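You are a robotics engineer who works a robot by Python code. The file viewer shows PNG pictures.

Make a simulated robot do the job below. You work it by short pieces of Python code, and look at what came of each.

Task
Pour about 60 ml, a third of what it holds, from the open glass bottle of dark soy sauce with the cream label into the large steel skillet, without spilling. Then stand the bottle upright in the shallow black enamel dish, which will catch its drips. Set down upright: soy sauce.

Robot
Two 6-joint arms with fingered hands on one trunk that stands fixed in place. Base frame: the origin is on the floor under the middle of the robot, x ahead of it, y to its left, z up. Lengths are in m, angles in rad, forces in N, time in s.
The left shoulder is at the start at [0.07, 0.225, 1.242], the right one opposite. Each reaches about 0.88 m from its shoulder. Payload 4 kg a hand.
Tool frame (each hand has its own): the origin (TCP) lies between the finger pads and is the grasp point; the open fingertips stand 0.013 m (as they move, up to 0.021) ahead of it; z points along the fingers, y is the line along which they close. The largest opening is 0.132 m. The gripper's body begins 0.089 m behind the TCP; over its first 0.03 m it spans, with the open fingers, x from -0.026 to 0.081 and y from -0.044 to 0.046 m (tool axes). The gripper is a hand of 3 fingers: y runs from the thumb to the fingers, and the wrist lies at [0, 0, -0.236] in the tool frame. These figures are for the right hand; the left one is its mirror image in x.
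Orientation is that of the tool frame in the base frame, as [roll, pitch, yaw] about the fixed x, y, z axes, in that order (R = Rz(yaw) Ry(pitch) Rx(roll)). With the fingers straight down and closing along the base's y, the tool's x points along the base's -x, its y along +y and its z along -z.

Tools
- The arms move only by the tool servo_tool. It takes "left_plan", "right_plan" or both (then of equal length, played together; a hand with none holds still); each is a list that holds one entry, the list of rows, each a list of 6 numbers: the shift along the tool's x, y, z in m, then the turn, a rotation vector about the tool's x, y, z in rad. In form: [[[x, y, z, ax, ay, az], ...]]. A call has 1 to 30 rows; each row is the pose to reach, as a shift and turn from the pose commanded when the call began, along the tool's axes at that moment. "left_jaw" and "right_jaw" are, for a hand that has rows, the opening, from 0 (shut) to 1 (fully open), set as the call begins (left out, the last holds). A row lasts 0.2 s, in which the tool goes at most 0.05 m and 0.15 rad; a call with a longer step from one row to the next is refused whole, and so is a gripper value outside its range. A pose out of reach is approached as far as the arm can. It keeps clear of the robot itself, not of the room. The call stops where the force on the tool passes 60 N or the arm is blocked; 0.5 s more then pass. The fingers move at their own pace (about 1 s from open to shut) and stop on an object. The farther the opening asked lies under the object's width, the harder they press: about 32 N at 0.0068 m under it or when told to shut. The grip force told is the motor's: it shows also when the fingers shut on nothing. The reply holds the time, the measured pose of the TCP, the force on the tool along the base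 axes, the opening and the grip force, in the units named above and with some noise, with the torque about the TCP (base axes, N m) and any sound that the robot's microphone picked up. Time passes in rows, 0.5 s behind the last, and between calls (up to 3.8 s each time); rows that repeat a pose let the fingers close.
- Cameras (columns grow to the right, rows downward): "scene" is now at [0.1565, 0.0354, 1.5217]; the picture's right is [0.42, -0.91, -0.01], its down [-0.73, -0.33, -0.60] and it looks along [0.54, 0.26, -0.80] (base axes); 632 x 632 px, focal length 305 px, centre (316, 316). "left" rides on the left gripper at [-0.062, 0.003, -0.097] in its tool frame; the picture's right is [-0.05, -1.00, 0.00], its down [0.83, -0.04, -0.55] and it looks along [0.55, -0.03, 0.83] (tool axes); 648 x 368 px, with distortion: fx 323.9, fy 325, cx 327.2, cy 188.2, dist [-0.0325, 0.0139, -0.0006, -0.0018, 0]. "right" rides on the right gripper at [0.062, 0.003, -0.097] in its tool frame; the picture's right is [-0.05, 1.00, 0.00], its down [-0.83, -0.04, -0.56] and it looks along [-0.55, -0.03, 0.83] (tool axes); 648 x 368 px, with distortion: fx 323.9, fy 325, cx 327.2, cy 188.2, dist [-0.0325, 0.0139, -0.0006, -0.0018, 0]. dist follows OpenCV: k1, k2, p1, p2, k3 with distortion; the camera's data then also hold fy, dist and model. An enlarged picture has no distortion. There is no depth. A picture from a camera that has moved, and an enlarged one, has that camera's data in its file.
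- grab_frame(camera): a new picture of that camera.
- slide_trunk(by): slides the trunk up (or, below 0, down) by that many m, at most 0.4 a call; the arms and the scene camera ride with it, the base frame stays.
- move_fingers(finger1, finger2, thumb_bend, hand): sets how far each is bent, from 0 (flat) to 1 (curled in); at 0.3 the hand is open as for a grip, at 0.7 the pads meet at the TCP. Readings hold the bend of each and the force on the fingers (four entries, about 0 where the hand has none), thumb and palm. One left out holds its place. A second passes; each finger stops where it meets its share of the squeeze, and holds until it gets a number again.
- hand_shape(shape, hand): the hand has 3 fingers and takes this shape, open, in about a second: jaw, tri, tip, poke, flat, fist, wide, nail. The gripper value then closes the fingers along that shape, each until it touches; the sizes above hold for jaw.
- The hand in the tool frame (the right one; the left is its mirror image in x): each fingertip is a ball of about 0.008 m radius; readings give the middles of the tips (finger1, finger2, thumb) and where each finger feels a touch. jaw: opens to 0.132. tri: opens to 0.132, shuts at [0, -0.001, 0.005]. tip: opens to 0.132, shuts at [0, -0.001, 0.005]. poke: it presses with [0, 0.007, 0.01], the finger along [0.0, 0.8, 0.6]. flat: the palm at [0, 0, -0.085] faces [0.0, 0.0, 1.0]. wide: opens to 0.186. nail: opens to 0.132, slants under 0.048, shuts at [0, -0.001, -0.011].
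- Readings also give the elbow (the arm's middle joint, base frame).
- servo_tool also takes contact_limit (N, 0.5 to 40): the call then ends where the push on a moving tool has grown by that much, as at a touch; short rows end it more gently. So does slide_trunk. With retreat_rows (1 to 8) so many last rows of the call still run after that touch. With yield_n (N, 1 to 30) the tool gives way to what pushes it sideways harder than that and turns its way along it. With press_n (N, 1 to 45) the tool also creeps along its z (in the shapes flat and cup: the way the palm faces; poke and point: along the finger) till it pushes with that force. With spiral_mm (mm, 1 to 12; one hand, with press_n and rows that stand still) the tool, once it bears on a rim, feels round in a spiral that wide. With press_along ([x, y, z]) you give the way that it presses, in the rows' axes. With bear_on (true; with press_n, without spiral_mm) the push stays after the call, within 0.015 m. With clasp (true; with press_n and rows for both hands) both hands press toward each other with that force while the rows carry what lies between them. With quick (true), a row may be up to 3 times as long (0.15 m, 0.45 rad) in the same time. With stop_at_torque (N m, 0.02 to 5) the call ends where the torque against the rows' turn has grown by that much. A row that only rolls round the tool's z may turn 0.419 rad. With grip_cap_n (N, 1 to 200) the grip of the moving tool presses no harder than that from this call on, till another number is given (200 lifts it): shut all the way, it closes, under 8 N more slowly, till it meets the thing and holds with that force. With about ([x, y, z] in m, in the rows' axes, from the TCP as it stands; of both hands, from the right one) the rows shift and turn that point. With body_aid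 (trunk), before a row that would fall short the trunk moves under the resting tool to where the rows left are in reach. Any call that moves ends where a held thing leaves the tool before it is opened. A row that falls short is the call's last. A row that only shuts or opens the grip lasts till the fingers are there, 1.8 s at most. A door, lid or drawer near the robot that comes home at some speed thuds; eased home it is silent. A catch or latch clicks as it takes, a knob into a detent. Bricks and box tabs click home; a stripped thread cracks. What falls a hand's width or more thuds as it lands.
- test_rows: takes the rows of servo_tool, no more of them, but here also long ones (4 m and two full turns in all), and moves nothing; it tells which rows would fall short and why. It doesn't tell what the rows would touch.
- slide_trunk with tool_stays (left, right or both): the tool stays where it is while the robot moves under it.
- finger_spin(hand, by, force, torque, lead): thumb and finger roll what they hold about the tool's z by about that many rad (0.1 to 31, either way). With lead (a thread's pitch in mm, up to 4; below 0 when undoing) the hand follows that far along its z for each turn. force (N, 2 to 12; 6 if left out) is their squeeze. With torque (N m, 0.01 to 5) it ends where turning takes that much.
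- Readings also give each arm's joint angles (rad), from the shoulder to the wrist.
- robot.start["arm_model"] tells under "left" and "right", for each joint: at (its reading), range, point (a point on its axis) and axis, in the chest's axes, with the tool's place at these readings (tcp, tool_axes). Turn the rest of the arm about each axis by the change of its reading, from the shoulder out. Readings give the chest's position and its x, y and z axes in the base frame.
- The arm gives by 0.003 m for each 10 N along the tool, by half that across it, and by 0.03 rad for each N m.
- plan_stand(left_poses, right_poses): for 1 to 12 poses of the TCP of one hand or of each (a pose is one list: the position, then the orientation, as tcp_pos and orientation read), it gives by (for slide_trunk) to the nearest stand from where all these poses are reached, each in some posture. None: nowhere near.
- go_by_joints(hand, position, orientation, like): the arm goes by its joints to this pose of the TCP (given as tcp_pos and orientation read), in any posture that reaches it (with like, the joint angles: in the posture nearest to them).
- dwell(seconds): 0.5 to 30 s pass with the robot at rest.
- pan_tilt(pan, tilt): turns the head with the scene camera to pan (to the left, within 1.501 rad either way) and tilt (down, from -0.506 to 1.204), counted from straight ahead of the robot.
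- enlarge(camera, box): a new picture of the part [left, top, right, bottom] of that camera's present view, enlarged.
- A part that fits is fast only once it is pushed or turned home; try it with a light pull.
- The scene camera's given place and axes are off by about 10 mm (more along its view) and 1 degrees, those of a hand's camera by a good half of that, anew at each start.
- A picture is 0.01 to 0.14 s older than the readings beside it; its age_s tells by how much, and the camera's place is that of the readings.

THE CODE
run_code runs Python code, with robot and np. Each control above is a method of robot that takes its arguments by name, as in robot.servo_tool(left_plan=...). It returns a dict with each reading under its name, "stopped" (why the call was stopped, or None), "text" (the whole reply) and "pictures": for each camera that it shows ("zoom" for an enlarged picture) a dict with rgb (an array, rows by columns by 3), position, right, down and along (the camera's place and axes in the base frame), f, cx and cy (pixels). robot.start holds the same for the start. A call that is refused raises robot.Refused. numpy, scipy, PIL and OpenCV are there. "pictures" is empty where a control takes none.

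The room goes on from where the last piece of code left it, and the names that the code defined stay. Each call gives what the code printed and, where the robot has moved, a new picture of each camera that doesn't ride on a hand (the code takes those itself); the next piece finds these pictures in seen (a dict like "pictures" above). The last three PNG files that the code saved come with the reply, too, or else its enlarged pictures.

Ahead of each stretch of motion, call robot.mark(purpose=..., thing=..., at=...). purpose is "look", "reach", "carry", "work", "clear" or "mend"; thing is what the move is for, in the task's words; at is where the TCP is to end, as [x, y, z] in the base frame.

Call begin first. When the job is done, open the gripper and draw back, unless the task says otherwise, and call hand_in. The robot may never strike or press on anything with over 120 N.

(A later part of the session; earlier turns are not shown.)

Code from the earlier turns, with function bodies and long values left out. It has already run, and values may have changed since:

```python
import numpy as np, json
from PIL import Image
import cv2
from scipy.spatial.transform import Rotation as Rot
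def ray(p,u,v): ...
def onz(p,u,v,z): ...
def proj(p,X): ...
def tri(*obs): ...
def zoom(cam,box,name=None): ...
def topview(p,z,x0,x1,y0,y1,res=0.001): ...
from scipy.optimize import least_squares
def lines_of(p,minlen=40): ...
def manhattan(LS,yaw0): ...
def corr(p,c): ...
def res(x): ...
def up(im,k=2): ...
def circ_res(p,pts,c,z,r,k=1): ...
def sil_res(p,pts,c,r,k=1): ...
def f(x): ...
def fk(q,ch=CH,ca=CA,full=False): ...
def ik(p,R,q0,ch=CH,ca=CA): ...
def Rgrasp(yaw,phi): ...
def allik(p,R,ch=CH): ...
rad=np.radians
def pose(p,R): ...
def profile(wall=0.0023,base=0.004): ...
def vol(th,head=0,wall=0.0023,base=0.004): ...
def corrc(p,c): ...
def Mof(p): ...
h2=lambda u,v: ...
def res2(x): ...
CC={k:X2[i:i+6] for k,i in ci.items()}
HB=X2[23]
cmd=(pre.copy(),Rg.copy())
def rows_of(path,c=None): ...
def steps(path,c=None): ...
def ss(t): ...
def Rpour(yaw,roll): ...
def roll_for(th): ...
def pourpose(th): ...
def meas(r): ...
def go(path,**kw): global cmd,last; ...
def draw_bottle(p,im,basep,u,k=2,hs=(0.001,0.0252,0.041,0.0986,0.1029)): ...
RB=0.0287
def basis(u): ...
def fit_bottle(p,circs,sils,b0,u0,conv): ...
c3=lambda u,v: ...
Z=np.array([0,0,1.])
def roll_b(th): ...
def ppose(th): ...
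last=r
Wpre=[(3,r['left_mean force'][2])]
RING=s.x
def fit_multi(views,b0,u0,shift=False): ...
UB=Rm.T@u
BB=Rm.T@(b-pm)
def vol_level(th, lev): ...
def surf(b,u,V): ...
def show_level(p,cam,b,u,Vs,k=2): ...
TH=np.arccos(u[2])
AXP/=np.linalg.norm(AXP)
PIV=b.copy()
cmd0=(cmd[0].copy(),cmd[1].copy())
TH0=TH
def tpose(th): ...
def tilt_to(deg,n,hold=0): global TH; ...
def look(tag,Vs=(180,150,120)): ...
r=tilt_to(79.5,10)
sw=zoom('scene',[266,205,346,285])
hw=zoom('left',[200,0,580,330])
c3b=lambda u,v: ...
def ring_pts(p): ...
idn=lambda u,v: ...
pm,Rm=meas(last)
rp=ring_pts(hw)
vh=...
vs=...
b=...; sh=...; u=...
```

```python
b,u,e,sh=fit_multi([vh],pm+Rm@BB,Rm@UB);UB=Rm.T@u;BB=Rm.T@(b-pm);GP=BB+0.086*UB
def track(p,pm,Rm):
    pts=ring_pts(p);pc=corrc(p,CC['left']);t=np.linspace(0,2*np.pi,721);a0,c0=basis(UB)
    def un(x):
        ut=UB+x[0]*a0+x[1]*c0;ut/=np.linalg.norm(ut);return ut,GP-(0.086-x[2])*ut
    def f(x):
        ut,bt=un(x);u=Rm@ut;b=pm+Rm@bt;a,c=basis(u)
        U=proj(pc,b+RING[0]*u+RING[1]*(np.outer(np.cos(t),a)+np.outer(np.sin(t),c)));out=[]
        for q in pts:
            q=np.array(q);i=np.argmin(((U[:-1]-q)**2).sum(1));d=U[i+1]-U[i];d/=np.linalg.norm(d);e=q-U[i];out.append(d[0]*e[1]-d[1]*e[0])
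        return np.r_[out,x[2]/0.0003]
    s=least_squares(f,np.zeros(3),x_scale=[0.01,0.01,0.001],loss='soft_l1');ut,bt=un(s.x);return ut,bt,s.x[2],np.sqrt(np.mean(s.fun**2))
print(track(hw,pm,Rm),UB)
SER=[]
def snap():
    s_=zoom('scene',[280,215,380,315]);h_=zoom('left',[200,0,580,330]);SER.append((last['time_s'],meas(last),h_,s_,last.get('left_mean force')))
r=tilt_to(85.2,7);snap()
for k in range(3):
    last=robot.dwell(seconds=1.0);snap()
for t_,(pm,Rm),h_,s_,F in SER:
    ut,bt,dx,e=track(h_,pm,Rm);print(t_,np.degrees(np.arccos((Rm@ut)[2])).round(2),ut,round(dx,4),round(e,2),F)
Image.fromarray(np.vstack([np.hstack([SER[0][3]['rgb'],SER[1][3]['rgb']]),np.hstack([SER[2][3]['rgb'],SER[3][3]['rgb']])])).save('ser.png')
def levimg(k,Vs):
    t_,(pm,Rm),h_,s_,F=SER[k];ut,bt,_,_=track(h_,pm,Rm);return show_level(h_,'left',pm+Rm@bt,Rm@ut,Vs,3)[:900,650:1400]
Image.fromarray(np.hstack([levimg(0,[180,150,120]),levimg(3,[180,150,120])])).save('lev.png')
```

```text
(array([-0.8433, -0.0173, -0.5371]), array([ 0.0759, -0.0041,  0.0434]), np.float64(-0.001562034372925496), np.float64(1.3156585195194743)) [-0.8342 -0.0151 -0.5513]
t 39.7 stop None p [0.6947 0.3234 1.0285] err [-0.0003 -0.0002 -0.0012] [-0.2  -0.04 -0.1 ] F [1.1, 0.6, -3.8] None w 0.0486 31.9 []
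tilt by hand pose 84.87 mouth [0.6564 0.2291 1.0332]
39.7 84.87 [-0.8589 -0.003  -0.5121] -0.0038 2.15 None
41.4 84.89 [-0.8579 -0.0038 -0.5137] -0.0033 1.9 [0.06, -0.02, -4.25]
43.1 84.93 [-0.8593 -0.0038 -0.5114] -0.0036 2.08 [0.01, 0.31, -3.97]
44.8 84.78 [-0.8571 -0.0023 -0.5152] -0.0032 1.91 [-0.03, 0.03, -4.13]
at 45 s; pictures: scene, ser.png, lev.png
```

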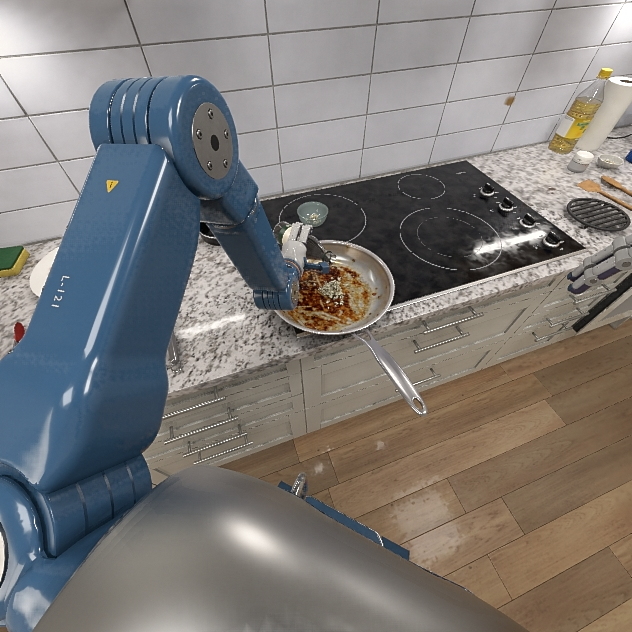

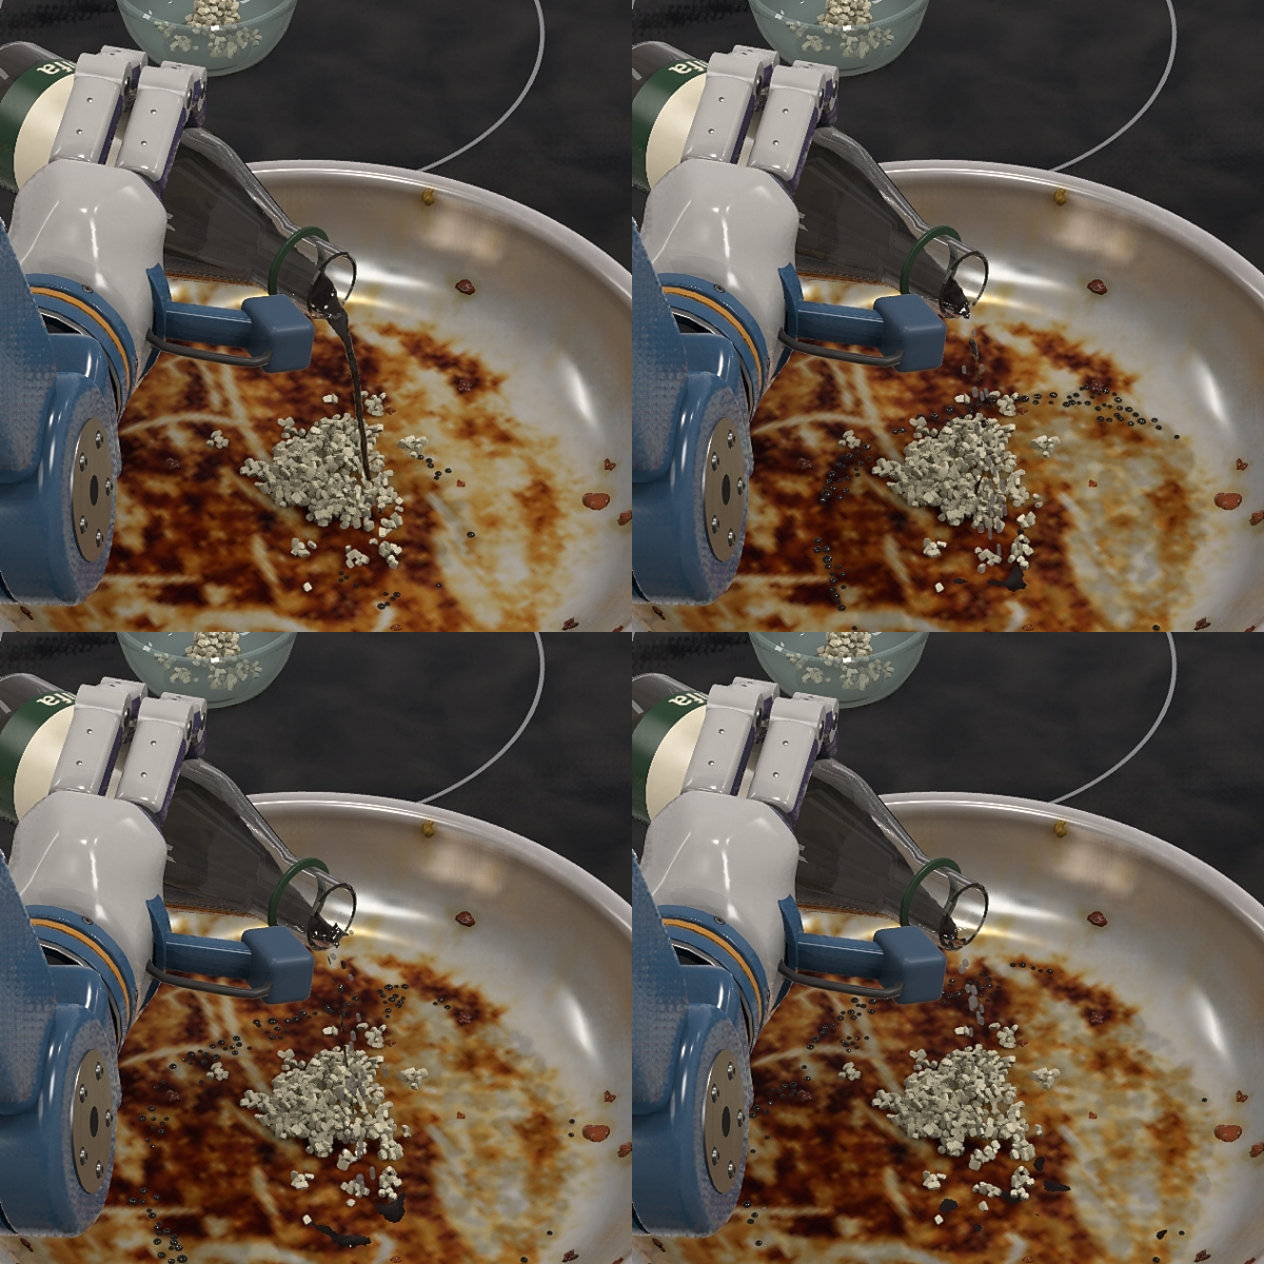

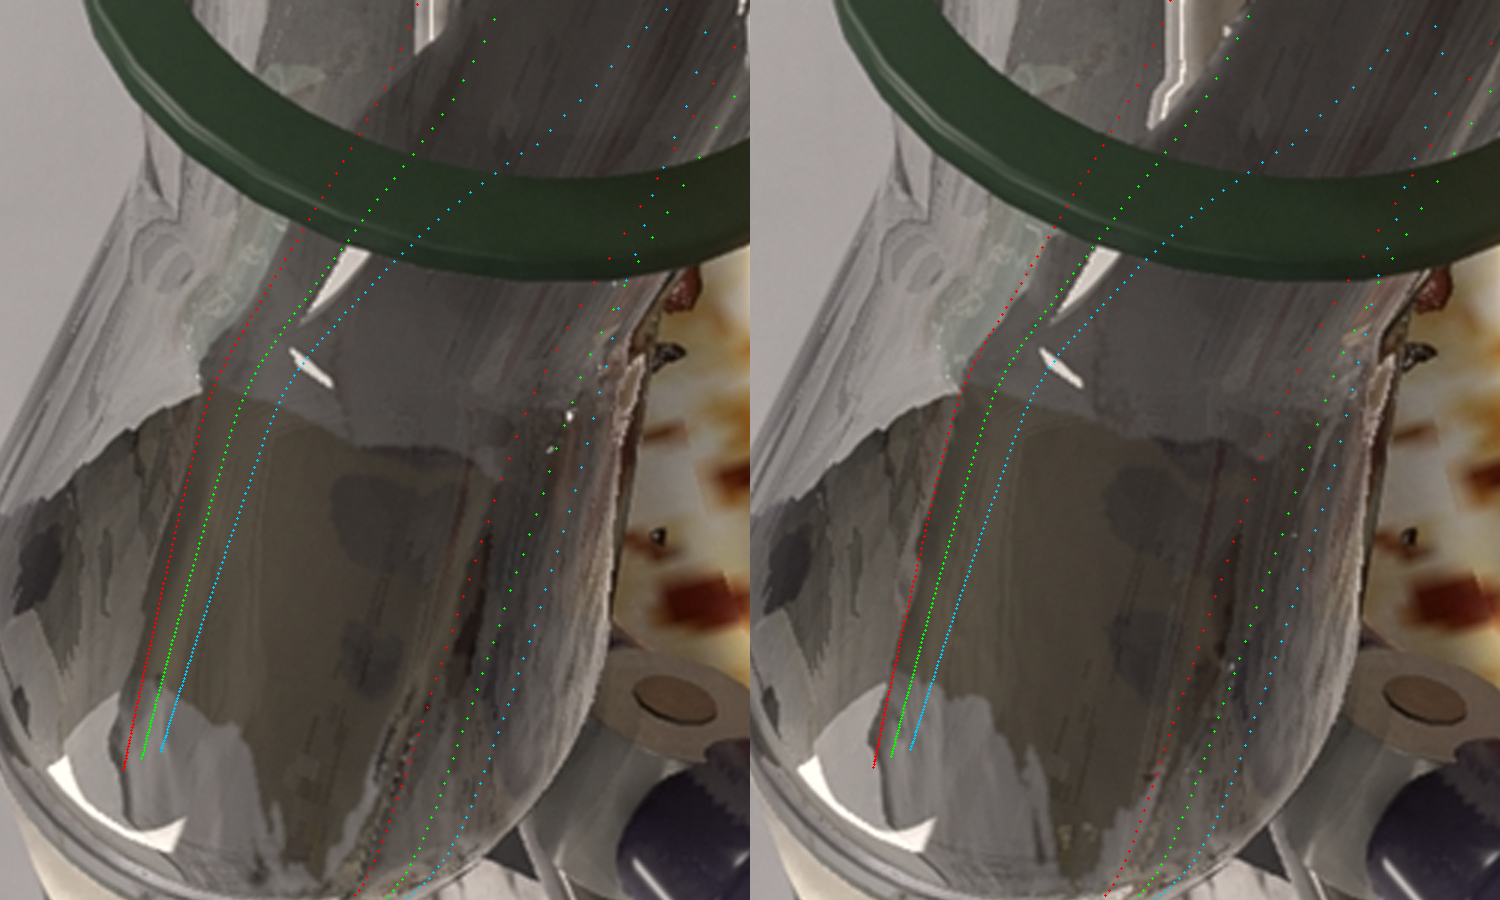

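```python
def ring_shift(p,ref):
    # shift of the ring's edge against the reference picture, by gradients
    def G(q):
        im=cv2.GaussianBlur(q['rgb'].astype(np.float32),(0,0),1.0);return np.clip((im[...,1]-im[...,2])/(im.sum(2)/3+10),0,0.3)*(im[...,1]>im[...,0]*1.03)
    A=G(ref)[12:100,240:470];Bm=G(p)[0:112,228:482];m=cv2.matchTemplate(Bm,A,cv2.TM_CCOEFF_NORMED);y,x=np.unravel_index(m.argmax(),m.shape);return x-12,y-12,round(float(m.max()),2)
def strip(p,pm,Rm,ut=None,bt=None,hs=np.arange(0.03,0.16,0.001),Vs=np.arange(215,85,-1.0)):
    ut=UB if ut is None else ut;bt=BB if bt is None else bt
    u=Rm@ut;b=pm+Rm@bt;th=np.arccos(u[2]);pc=corrc(p,CC['left'])
    hh,r=profile();r=np.interp(hs,hh*HB/0.1858,r*1.006)
    e=(Z-u[2]*u);e/=np.linalg.norm(e);w=np.cross(u,e)
    if w@Rm[:,2]<0: w=-w
    ls=np.linspace(-0.02,0.06,161);vv=[vol_level(th,l) for l in ls];out=[]
    for V in Vs:
        s=np.clip((np.interp(V,vv,ls)-hs*np.cos(th))/np.sin(th),-r,r)
        out.append(proj(pc,b+hs[:,None]*u+s[:,None]*e+np.sqrt(r*r-s*s)[:,None]*w))
    U=np.array(out,np.float32);return cv2.remap(np.ascontiguousarray(p['rgb']),U[...,0],U[...,1],cv2.INTER_CUBIC),Vs,hs
def level(p,pm,Rm,**kw):
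    S,Vs,hs=strip(p,pm,Rm,**kw);g=np.log(S.astype(float).mean(2)+5);res=[]
    for lo,hi in [(0.04,0.07),(0.07,0.095),(0.105,0.125)]:
        pr=g[:,(hs>=lo)&(hs<hi)].mean(1);from scipy.ndimage import gaussian_filter1d as gf
        d=gf(pr,1.5,order=1);res.append(float(Vs[np.argmin(d[3:-3])+3]))
    return res,S
last=robot.dwell(seconds=0.5);snap()
pm79,Rm79=pm_,Rm_=(np.array([0.6967,0.325,1.0376]),None)
Mc=Mof(hw);Mt=np.array([[-0.05,-1.0,0.0],[0.83,-0.04,-0.55],[0.55,-0.03,0.83]]).T
# tool pose of the reference picture, from the camera's fixed place on the hand
pmn,Rmn=SER[-1][1];hn=SER[-1][2];Rtc=Rmn.T@Mof(hn);ptc=Rmn.T@(hn['position']-pmn)
Rm79=Mof(hw)@np.linalg.inv(Rtc);pm79=hw['position']-Rm79@ptc
ims=[];res_,S=level(hw,pm79,Rm79);print('ref',np.degrees(np.arccos((Rm79@UB)[2])).round(2),res_);ims.append(S)
for t_,(pm,Rm),h_,s_,F in SER:
    res_,S=level(h_,pm,Rm);print(t_,np.degrees(np.arccos((Rm@UB)[2])).round(2),res_,ring_shift(h_,hw),F);ims.append(S)
def sheet(ims):
    im=cv2.resize(np.hstack([np.pad(np.clip(S*1.8,0,255).astype(np.uint8),((0,0),(0,3),(0,0))) for S in ims]),None,fx=2,fy=5,interpolation=cv2.INTER_LINEAR)
    for V in range(210,85,-10):
        y=int((215-V+.5)*5);cv2.putText(im,str(V),(2,y+4),0,0.45,(255,255,0),1)
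        for x in range(30,im.shape[1],38): cv2.line(im,(x,y),(x+3,y),(255,0,0),1)
    return im
Image.fromarray(sheet(ims)).save('strip.png')
zw=zoom('scene',[240,200,400,360]);Image.fromarray(up(zw['rgb'])).save('zw.png')
```

```text
ref 79.05 [196.0, 195.0, 195.0]
39.7 84.87 [186.0, 190.0, 199.0] (np.int64(0), np.int64(2), 0.99) None
41.4 84.87 [180.0, 189.0, 199.0] (np.int64(0), np.int64(2), 0.99) [0.06, -0.02, -4.25]
43.1 84.87 [175.0, 183.0, 184.0] (np.int64(0), np.int64(2), 0.99) [0.01, 0.31, -3.97]
44.8 84.87 [172.0, 180.0, 179.0] (np.int64(0), np.int64(3), 0.98) [-0.03, 0.03, -4.13]
49.2 84.87 [174.0, 178.0, 178.0] (np.int64(0), np.int64(3), 0.99) [-0.27, -0.28, -3.64]
at 49 s; pictures: scene, strip.png, zw.png
```

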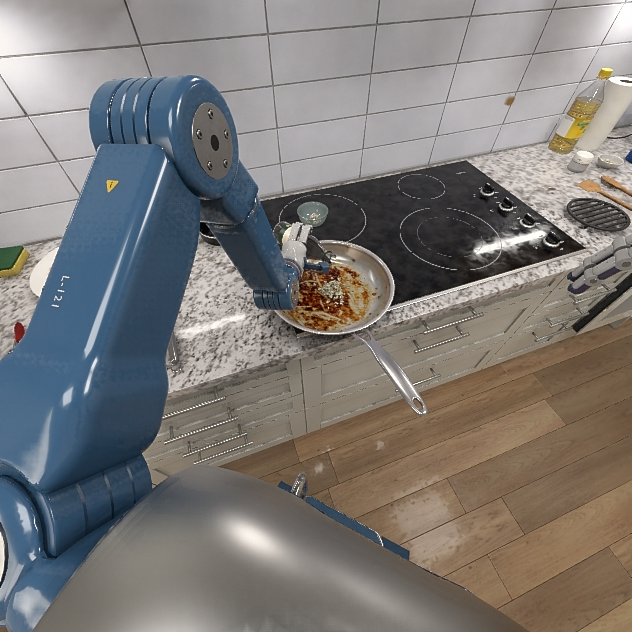

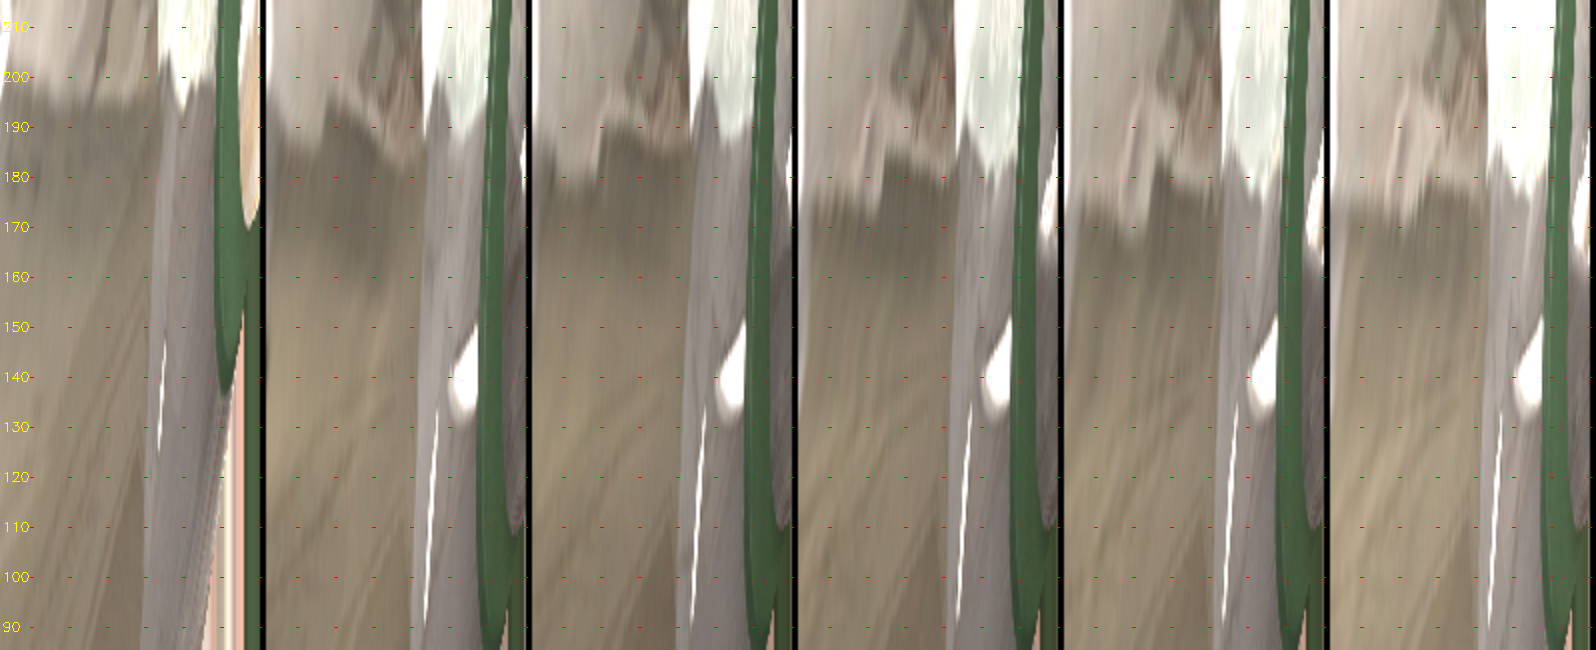

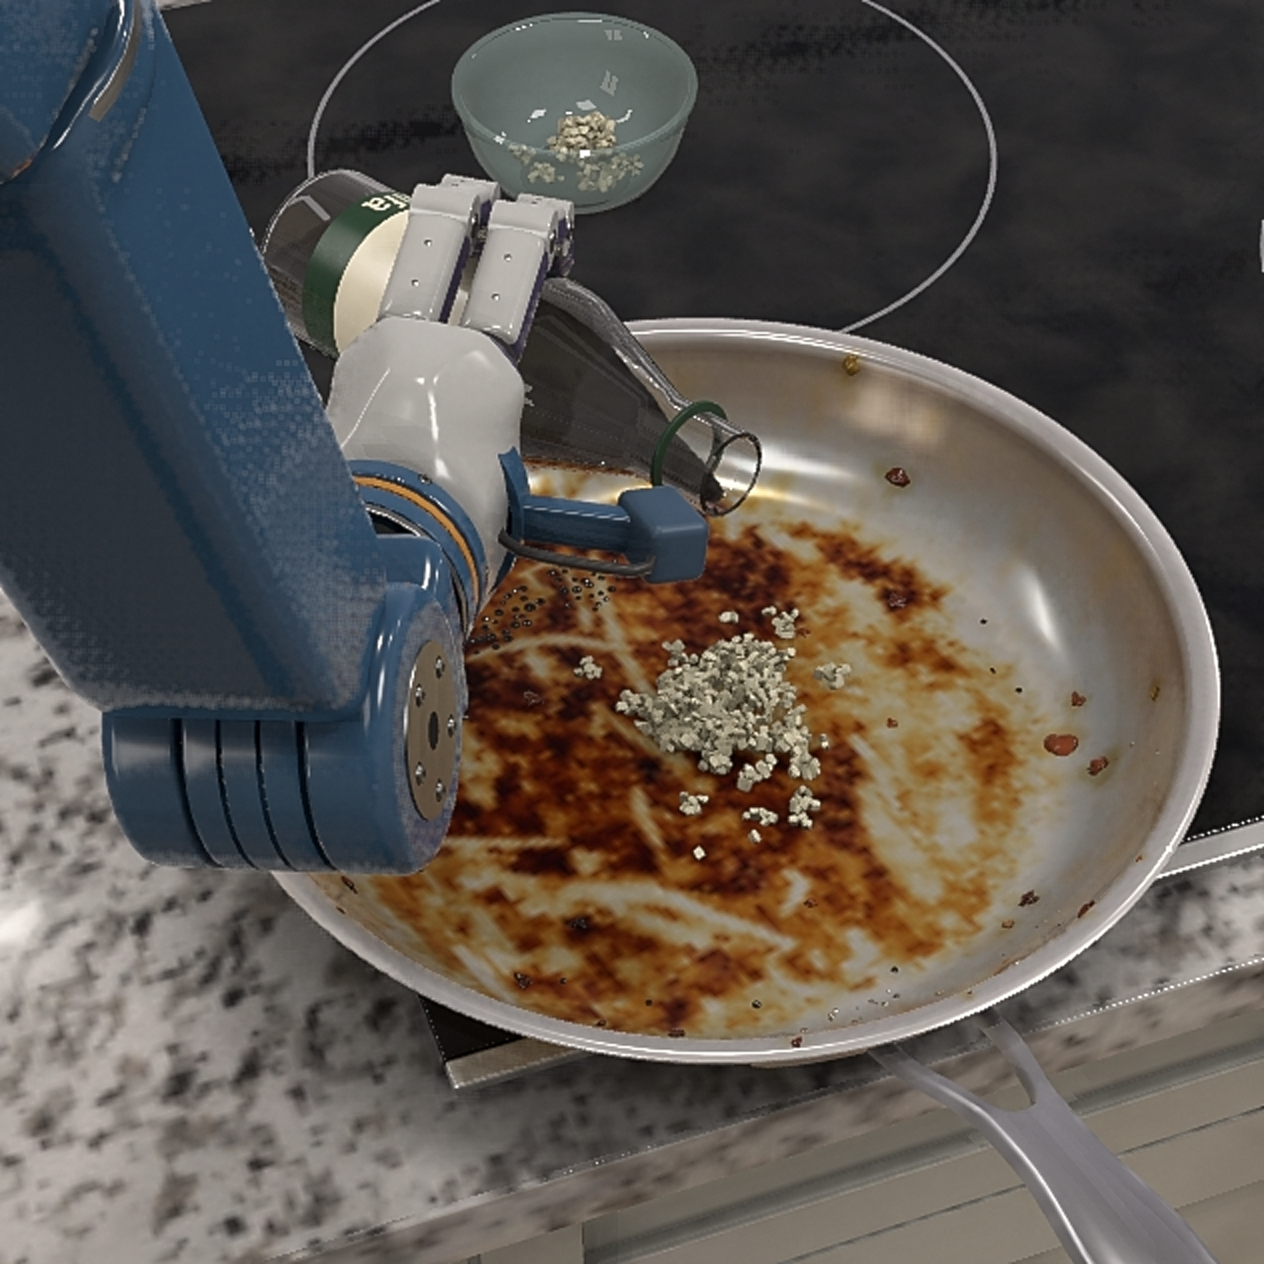

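```python
n0=len(SER)
r=tilt_to(87.35,4);snap()
for k in range(3):
    last=robot.dwell(seconds=1.5);snap()
last=robot.dwell(seconds=6);snap()
def report(n0):
    ims=[]
    for t_,(pm,Rm),h_,s_,F in SER[n0:]:
        res_,S=level(h_,pm,Rm);print(t_,np.degrees(np.arccos((Rm@UB)[2])).round(2),res_,ring_shift(h_,hw),F);ims.append(S)
    Image.fromarray(sheet(ims)).save('strip.png')
report(n0-1)
Image.fromarray(np.vstack([np.hstack([SER[n0][3]['rgb'],SER[n0+1][3]['rgb']]),np.hstack([SER[n0+3][3]['rgb'],SER[n0+4][3]['rgb']])])).save('ser.png')
```

```text
t 50.2 stop None p [0.6928 0.3242 1.0246] err [-0.0021  0.0009 -0.0019] [-0.33  0.19 -0.04] F [-0.3, 0.1, -4.4] None w 0.0486 32.5 []
tilt by hand pose 86.83 mouth [0.6546 0.2297 1.0259]
49.2 84.87 [174.0, 178.0, 178.0] (np.int64(0), np.int64(3), 0.99) [-0.27, -0.28, -3.64]
50.2 86.83 [192.0, 184.0, 195.0] (np.int64(0), np.int64(3), 0.98) None
52.4 86.83 [180.0, 173.0, 187.0] (np.int64(0), np.int64(3), 0.98) [-0.14, 0.14, -3.93]
54.6 86.83 [175.0, 171.0, 179.0] (np.int64(0), np.int64(3), 0.98) [0.02, 0.13, -4.05]
56.7 86.83 [159.0, 167.0, 174.0] (np.int64(0), np.int64(3), 0.98) [0.01, -0.12, -3.62]
63.4 86.83 [155.0, 162.0, 168.0] (np.int64(0), np.int64(4), 0.98) [0.06, -0.06, -3.7]
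at 64 s; pictures: scene, strip.png, ser.png
```

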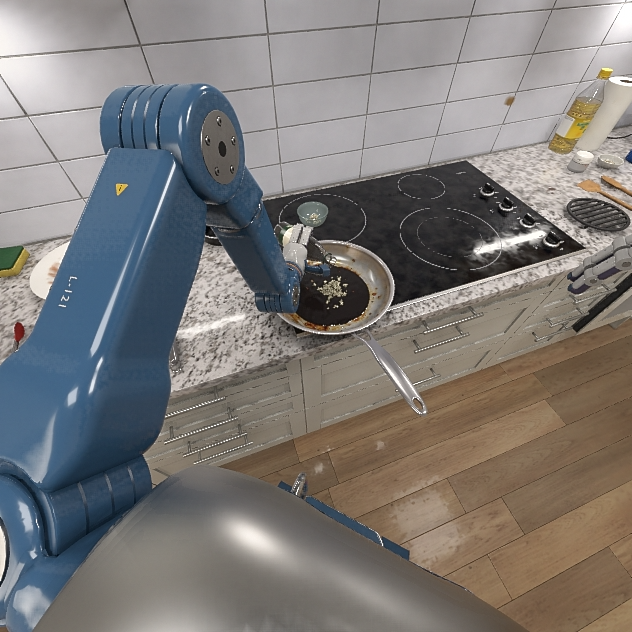

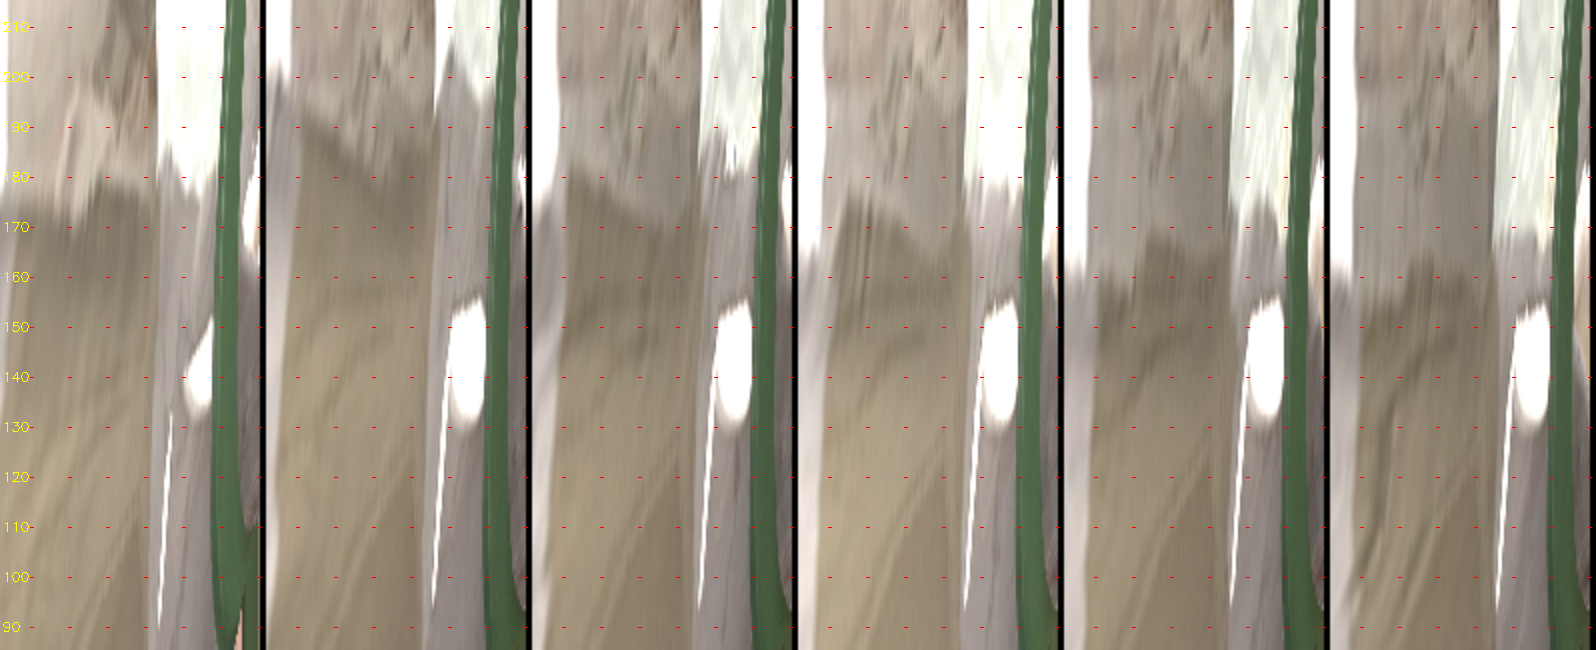

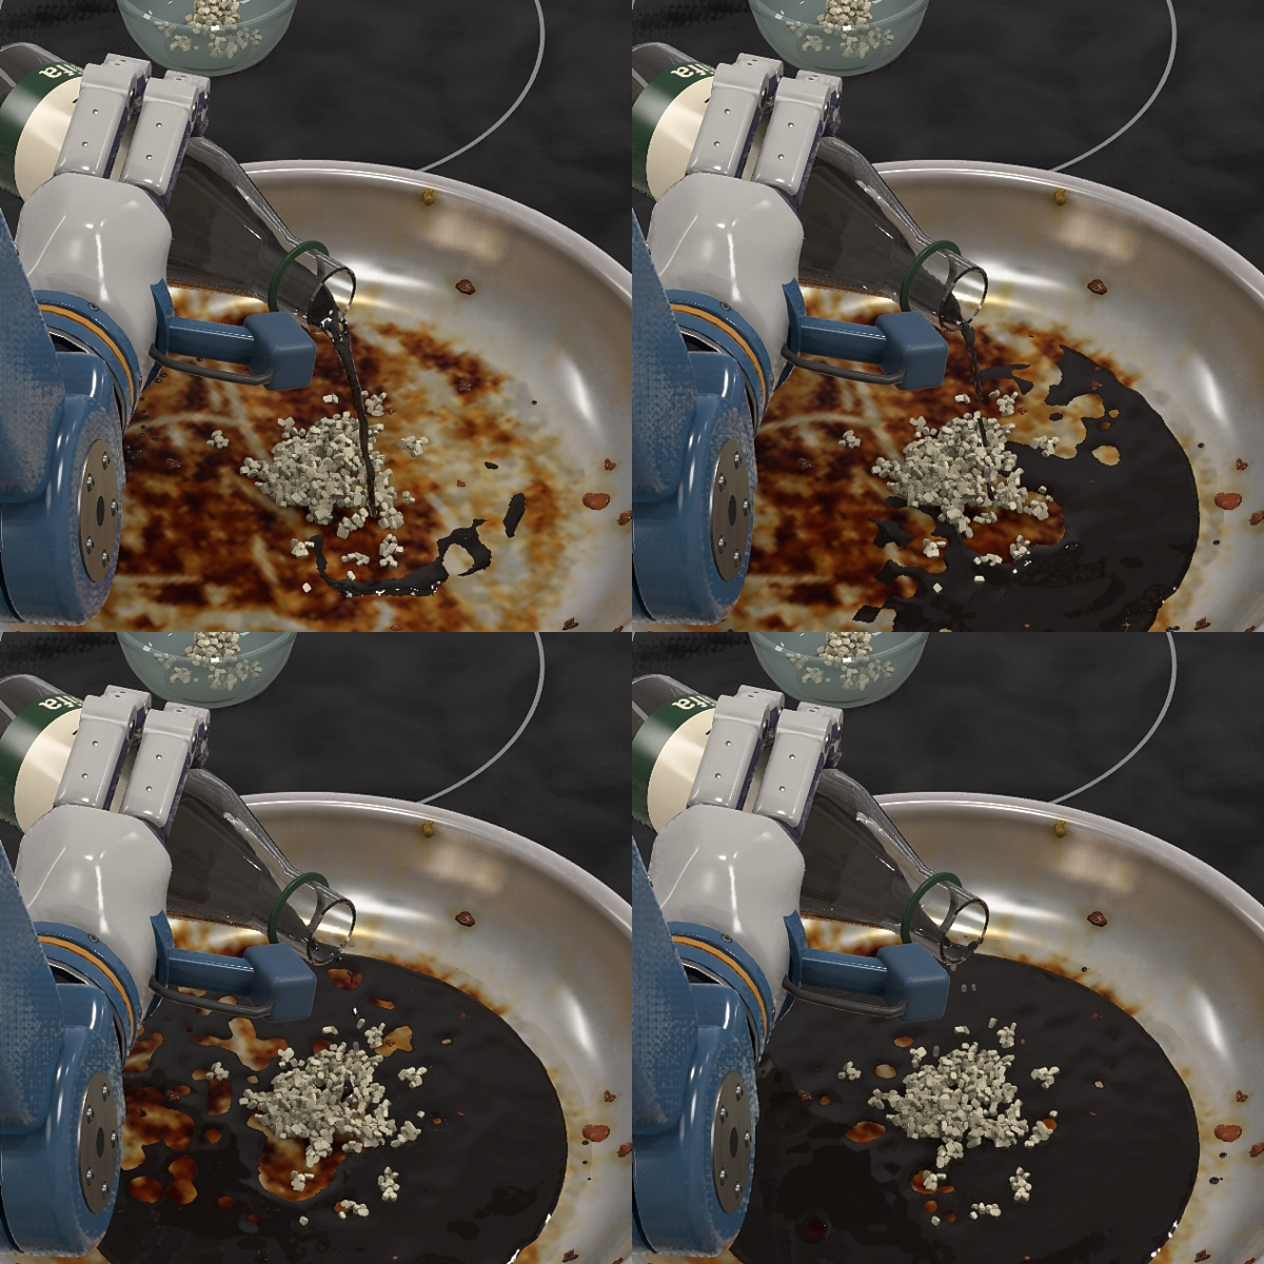

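```python
n0=len(SER)
last=robot.dwell(seconds=20);snap();print(last['left_mean force'],last['right_mean force'])
report(n0-1)
pm,Rm=meas(last)
hb=zoom('left',[230,0,530,300]);Image.fromarray(show_level(hb,'left',pm+Rm@BB,Rm@UB,[160,140,120],3)[:,500:1600]).save('lev.png')
sw2=zoom('scene',[266,205,346,285]);Image.fromarray(show_level(sw2,'scene',pm+Rm@BB+np.array([0.0038,0.0012,-0.001]),Rm@UB,[160,140,120],2)).save('lev2.png')
```

```text
[0.0, -0.01, -3.62] [-0.01, 0.0, 0.02]
63.4 86.83 [155.0, 162.0, 168.0] (np.int64(0), np.int64(4), 0.98) [0.06, -0.06, -3.7]
88.1 86.83 [152.0, 159.0, 167.0] (np.int64(-1), np.int64(4), 0.98) [0.0, -0.01, -3.62]
at 91 s; pictures: scene, strip.png, lev.png, lev2.png
```

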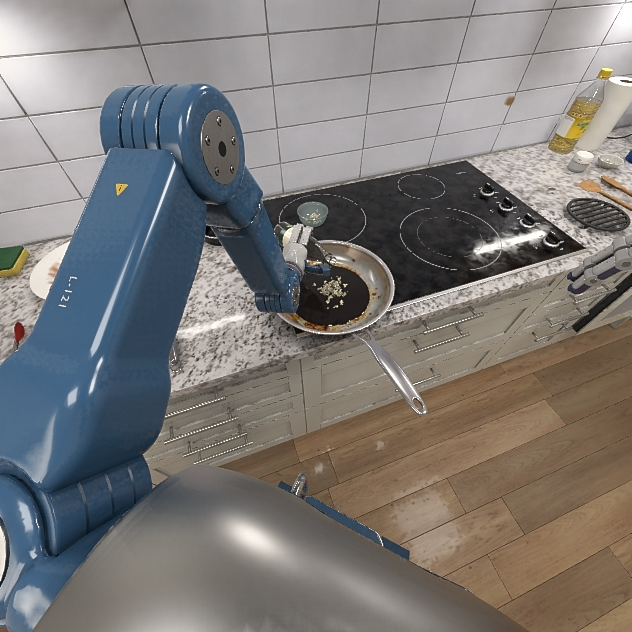

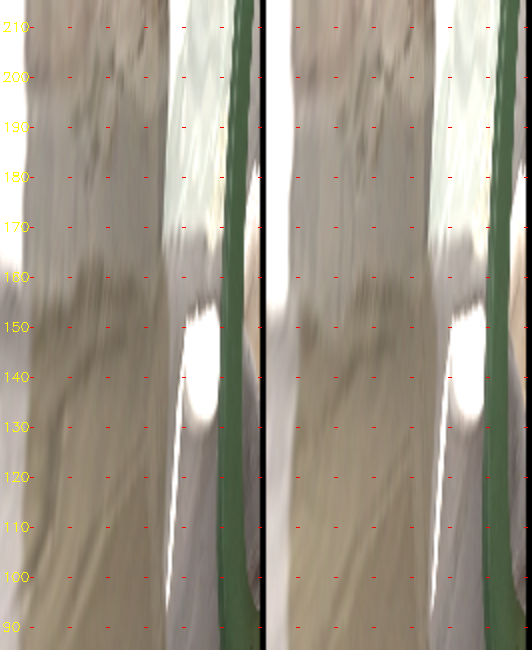

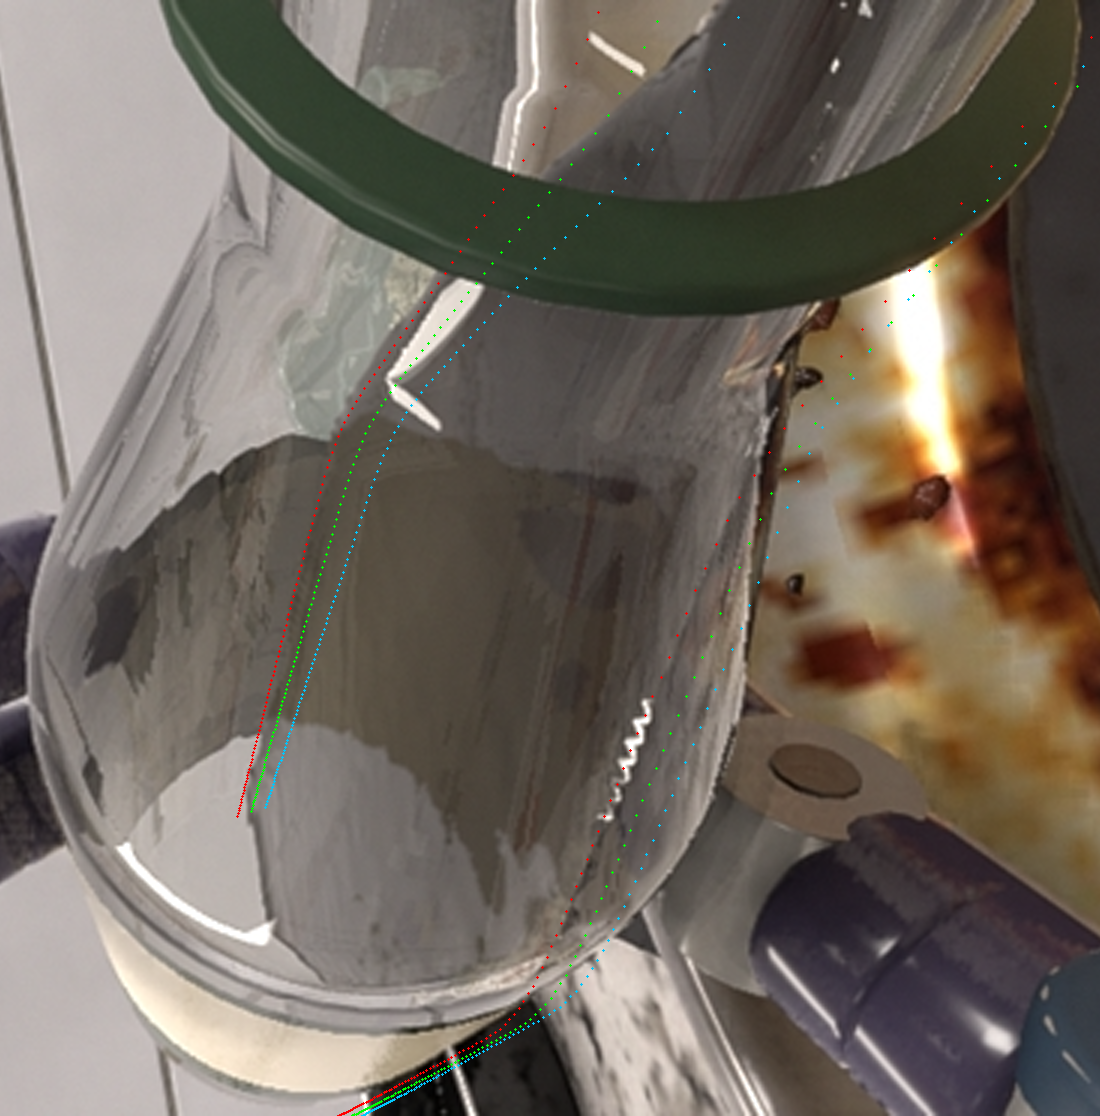

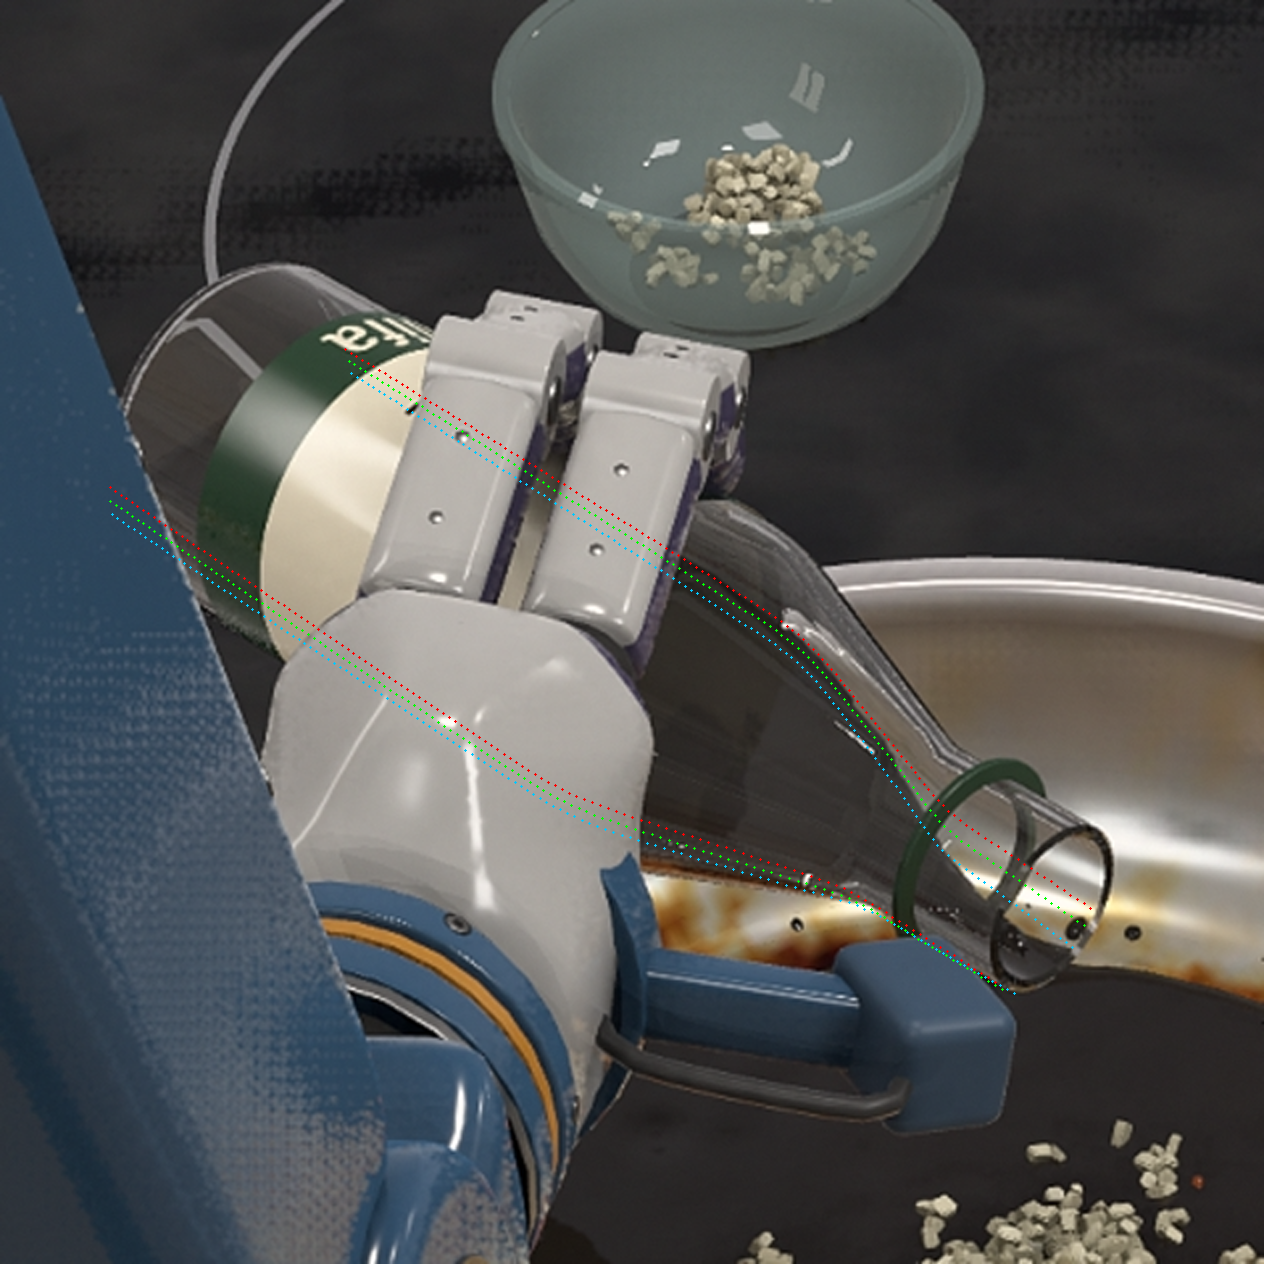

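```python
bref,uref,e,_=fit_multi([vh],pm79+Rm79@BB,Rm79@UB)
pc=corrc(hw,CC['left']);bcam=Mof(pc).T@(bref-pc['position']);ucam=Mof(pc).T@uref
def bpose(p):
    pc=corrc(p,CC['left']);return pc['position']+Mof(pc)@bcam,Mof(pc)@ucam
def level2(p):
    b,u=bpose(p);w=np.array(p['along']);Rf=np.stack([w,w,w],1)
    class F: pass
    return level(p,b,np.eye(3)+0*Rf,ut=u,bt=np.zeros(3)) if False else None
def strip(p,pm=None,Rm=None,hs=np.arange(0.03,0.16,0.001),Vs=np.arange(215,85,-1.0)):
    b,u=bpose(p);th=np.arccos(u[2]);pc=corrc(p,CC['left'])
    hh,r=profile();r=np.interp(hs,hh*HB/0.1858,r*1.006)
    e=(Z-u[2]*u);e/=np.linalg.norm(e);w=np.cross(u,e)
    if w@(b-pc['position'])<0: w=-w
    ls=np.linspace(-0.02,0.06,161);vv=[vol_level(th,l) for l in ls];out=[]
    for V in Vs:
        s=np.clip((np.interp(V,vv,ls)-hs*np.cos(th))/np.sin(th),-r,r)
        out.append(proj(pc,b+hs[:,None]*u+s[:,None]*e+np.sqrt(r*r-s*s)[:,None]*w))
    U=np.array(out,np.float32);return cv2.remap(np.ascontiguousarray(p['rgb']),U[...,0],U[...,1],cv2.INTER_CUBIC),Vs,hs
ims=[]
for k,(t_,h_) in enumerate([(38,hw)]+[(s[0],s[2]) for s in SER]):
    res_,S=level(h_,None,None);print(t_,np.degrees(np.arccos(bpose(h_)[1][2])).round(2),res_)
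    if k in (0,1,5,6,len(SER)-1,len(SER)): ims.append(S)
Image.fromarray(sheet(ims)).save('strip.png')
b,u=bpose(hb);Image.fromarray(show_level(hb,'left',b,u,[140,120,100],3)[:,500:1600]).save('lev.png')
```

```text
38 78.94 [178.0, 178.0, 178.0]
39.7 84.77 [177.0, 172.0, 179.0]
41.4 84.77 [163.0, 172.0, 179.0]
43.1 84.77 [158.0, 166.0, 162.0]
44.8 84.77 [154.0, 163.0, 158.0]
49.2 84.77 [156.0, 162.0, 158.0]
50.2 86.81 [155.0, 148.0, 95.0]
52.4 86.81 [145.0, 139.0, 95.0]
54.6 86.81 [141.0, 135.0, 95.0]
56.7 86.81 [125.0, 133.0, 95.0]
63.4 86.81 [123.0, 129.0, 95.0]
88.1 86.81 [116.0, 128.0, 96.0]
at 91 s; pictures: strip.png, lev.png
```

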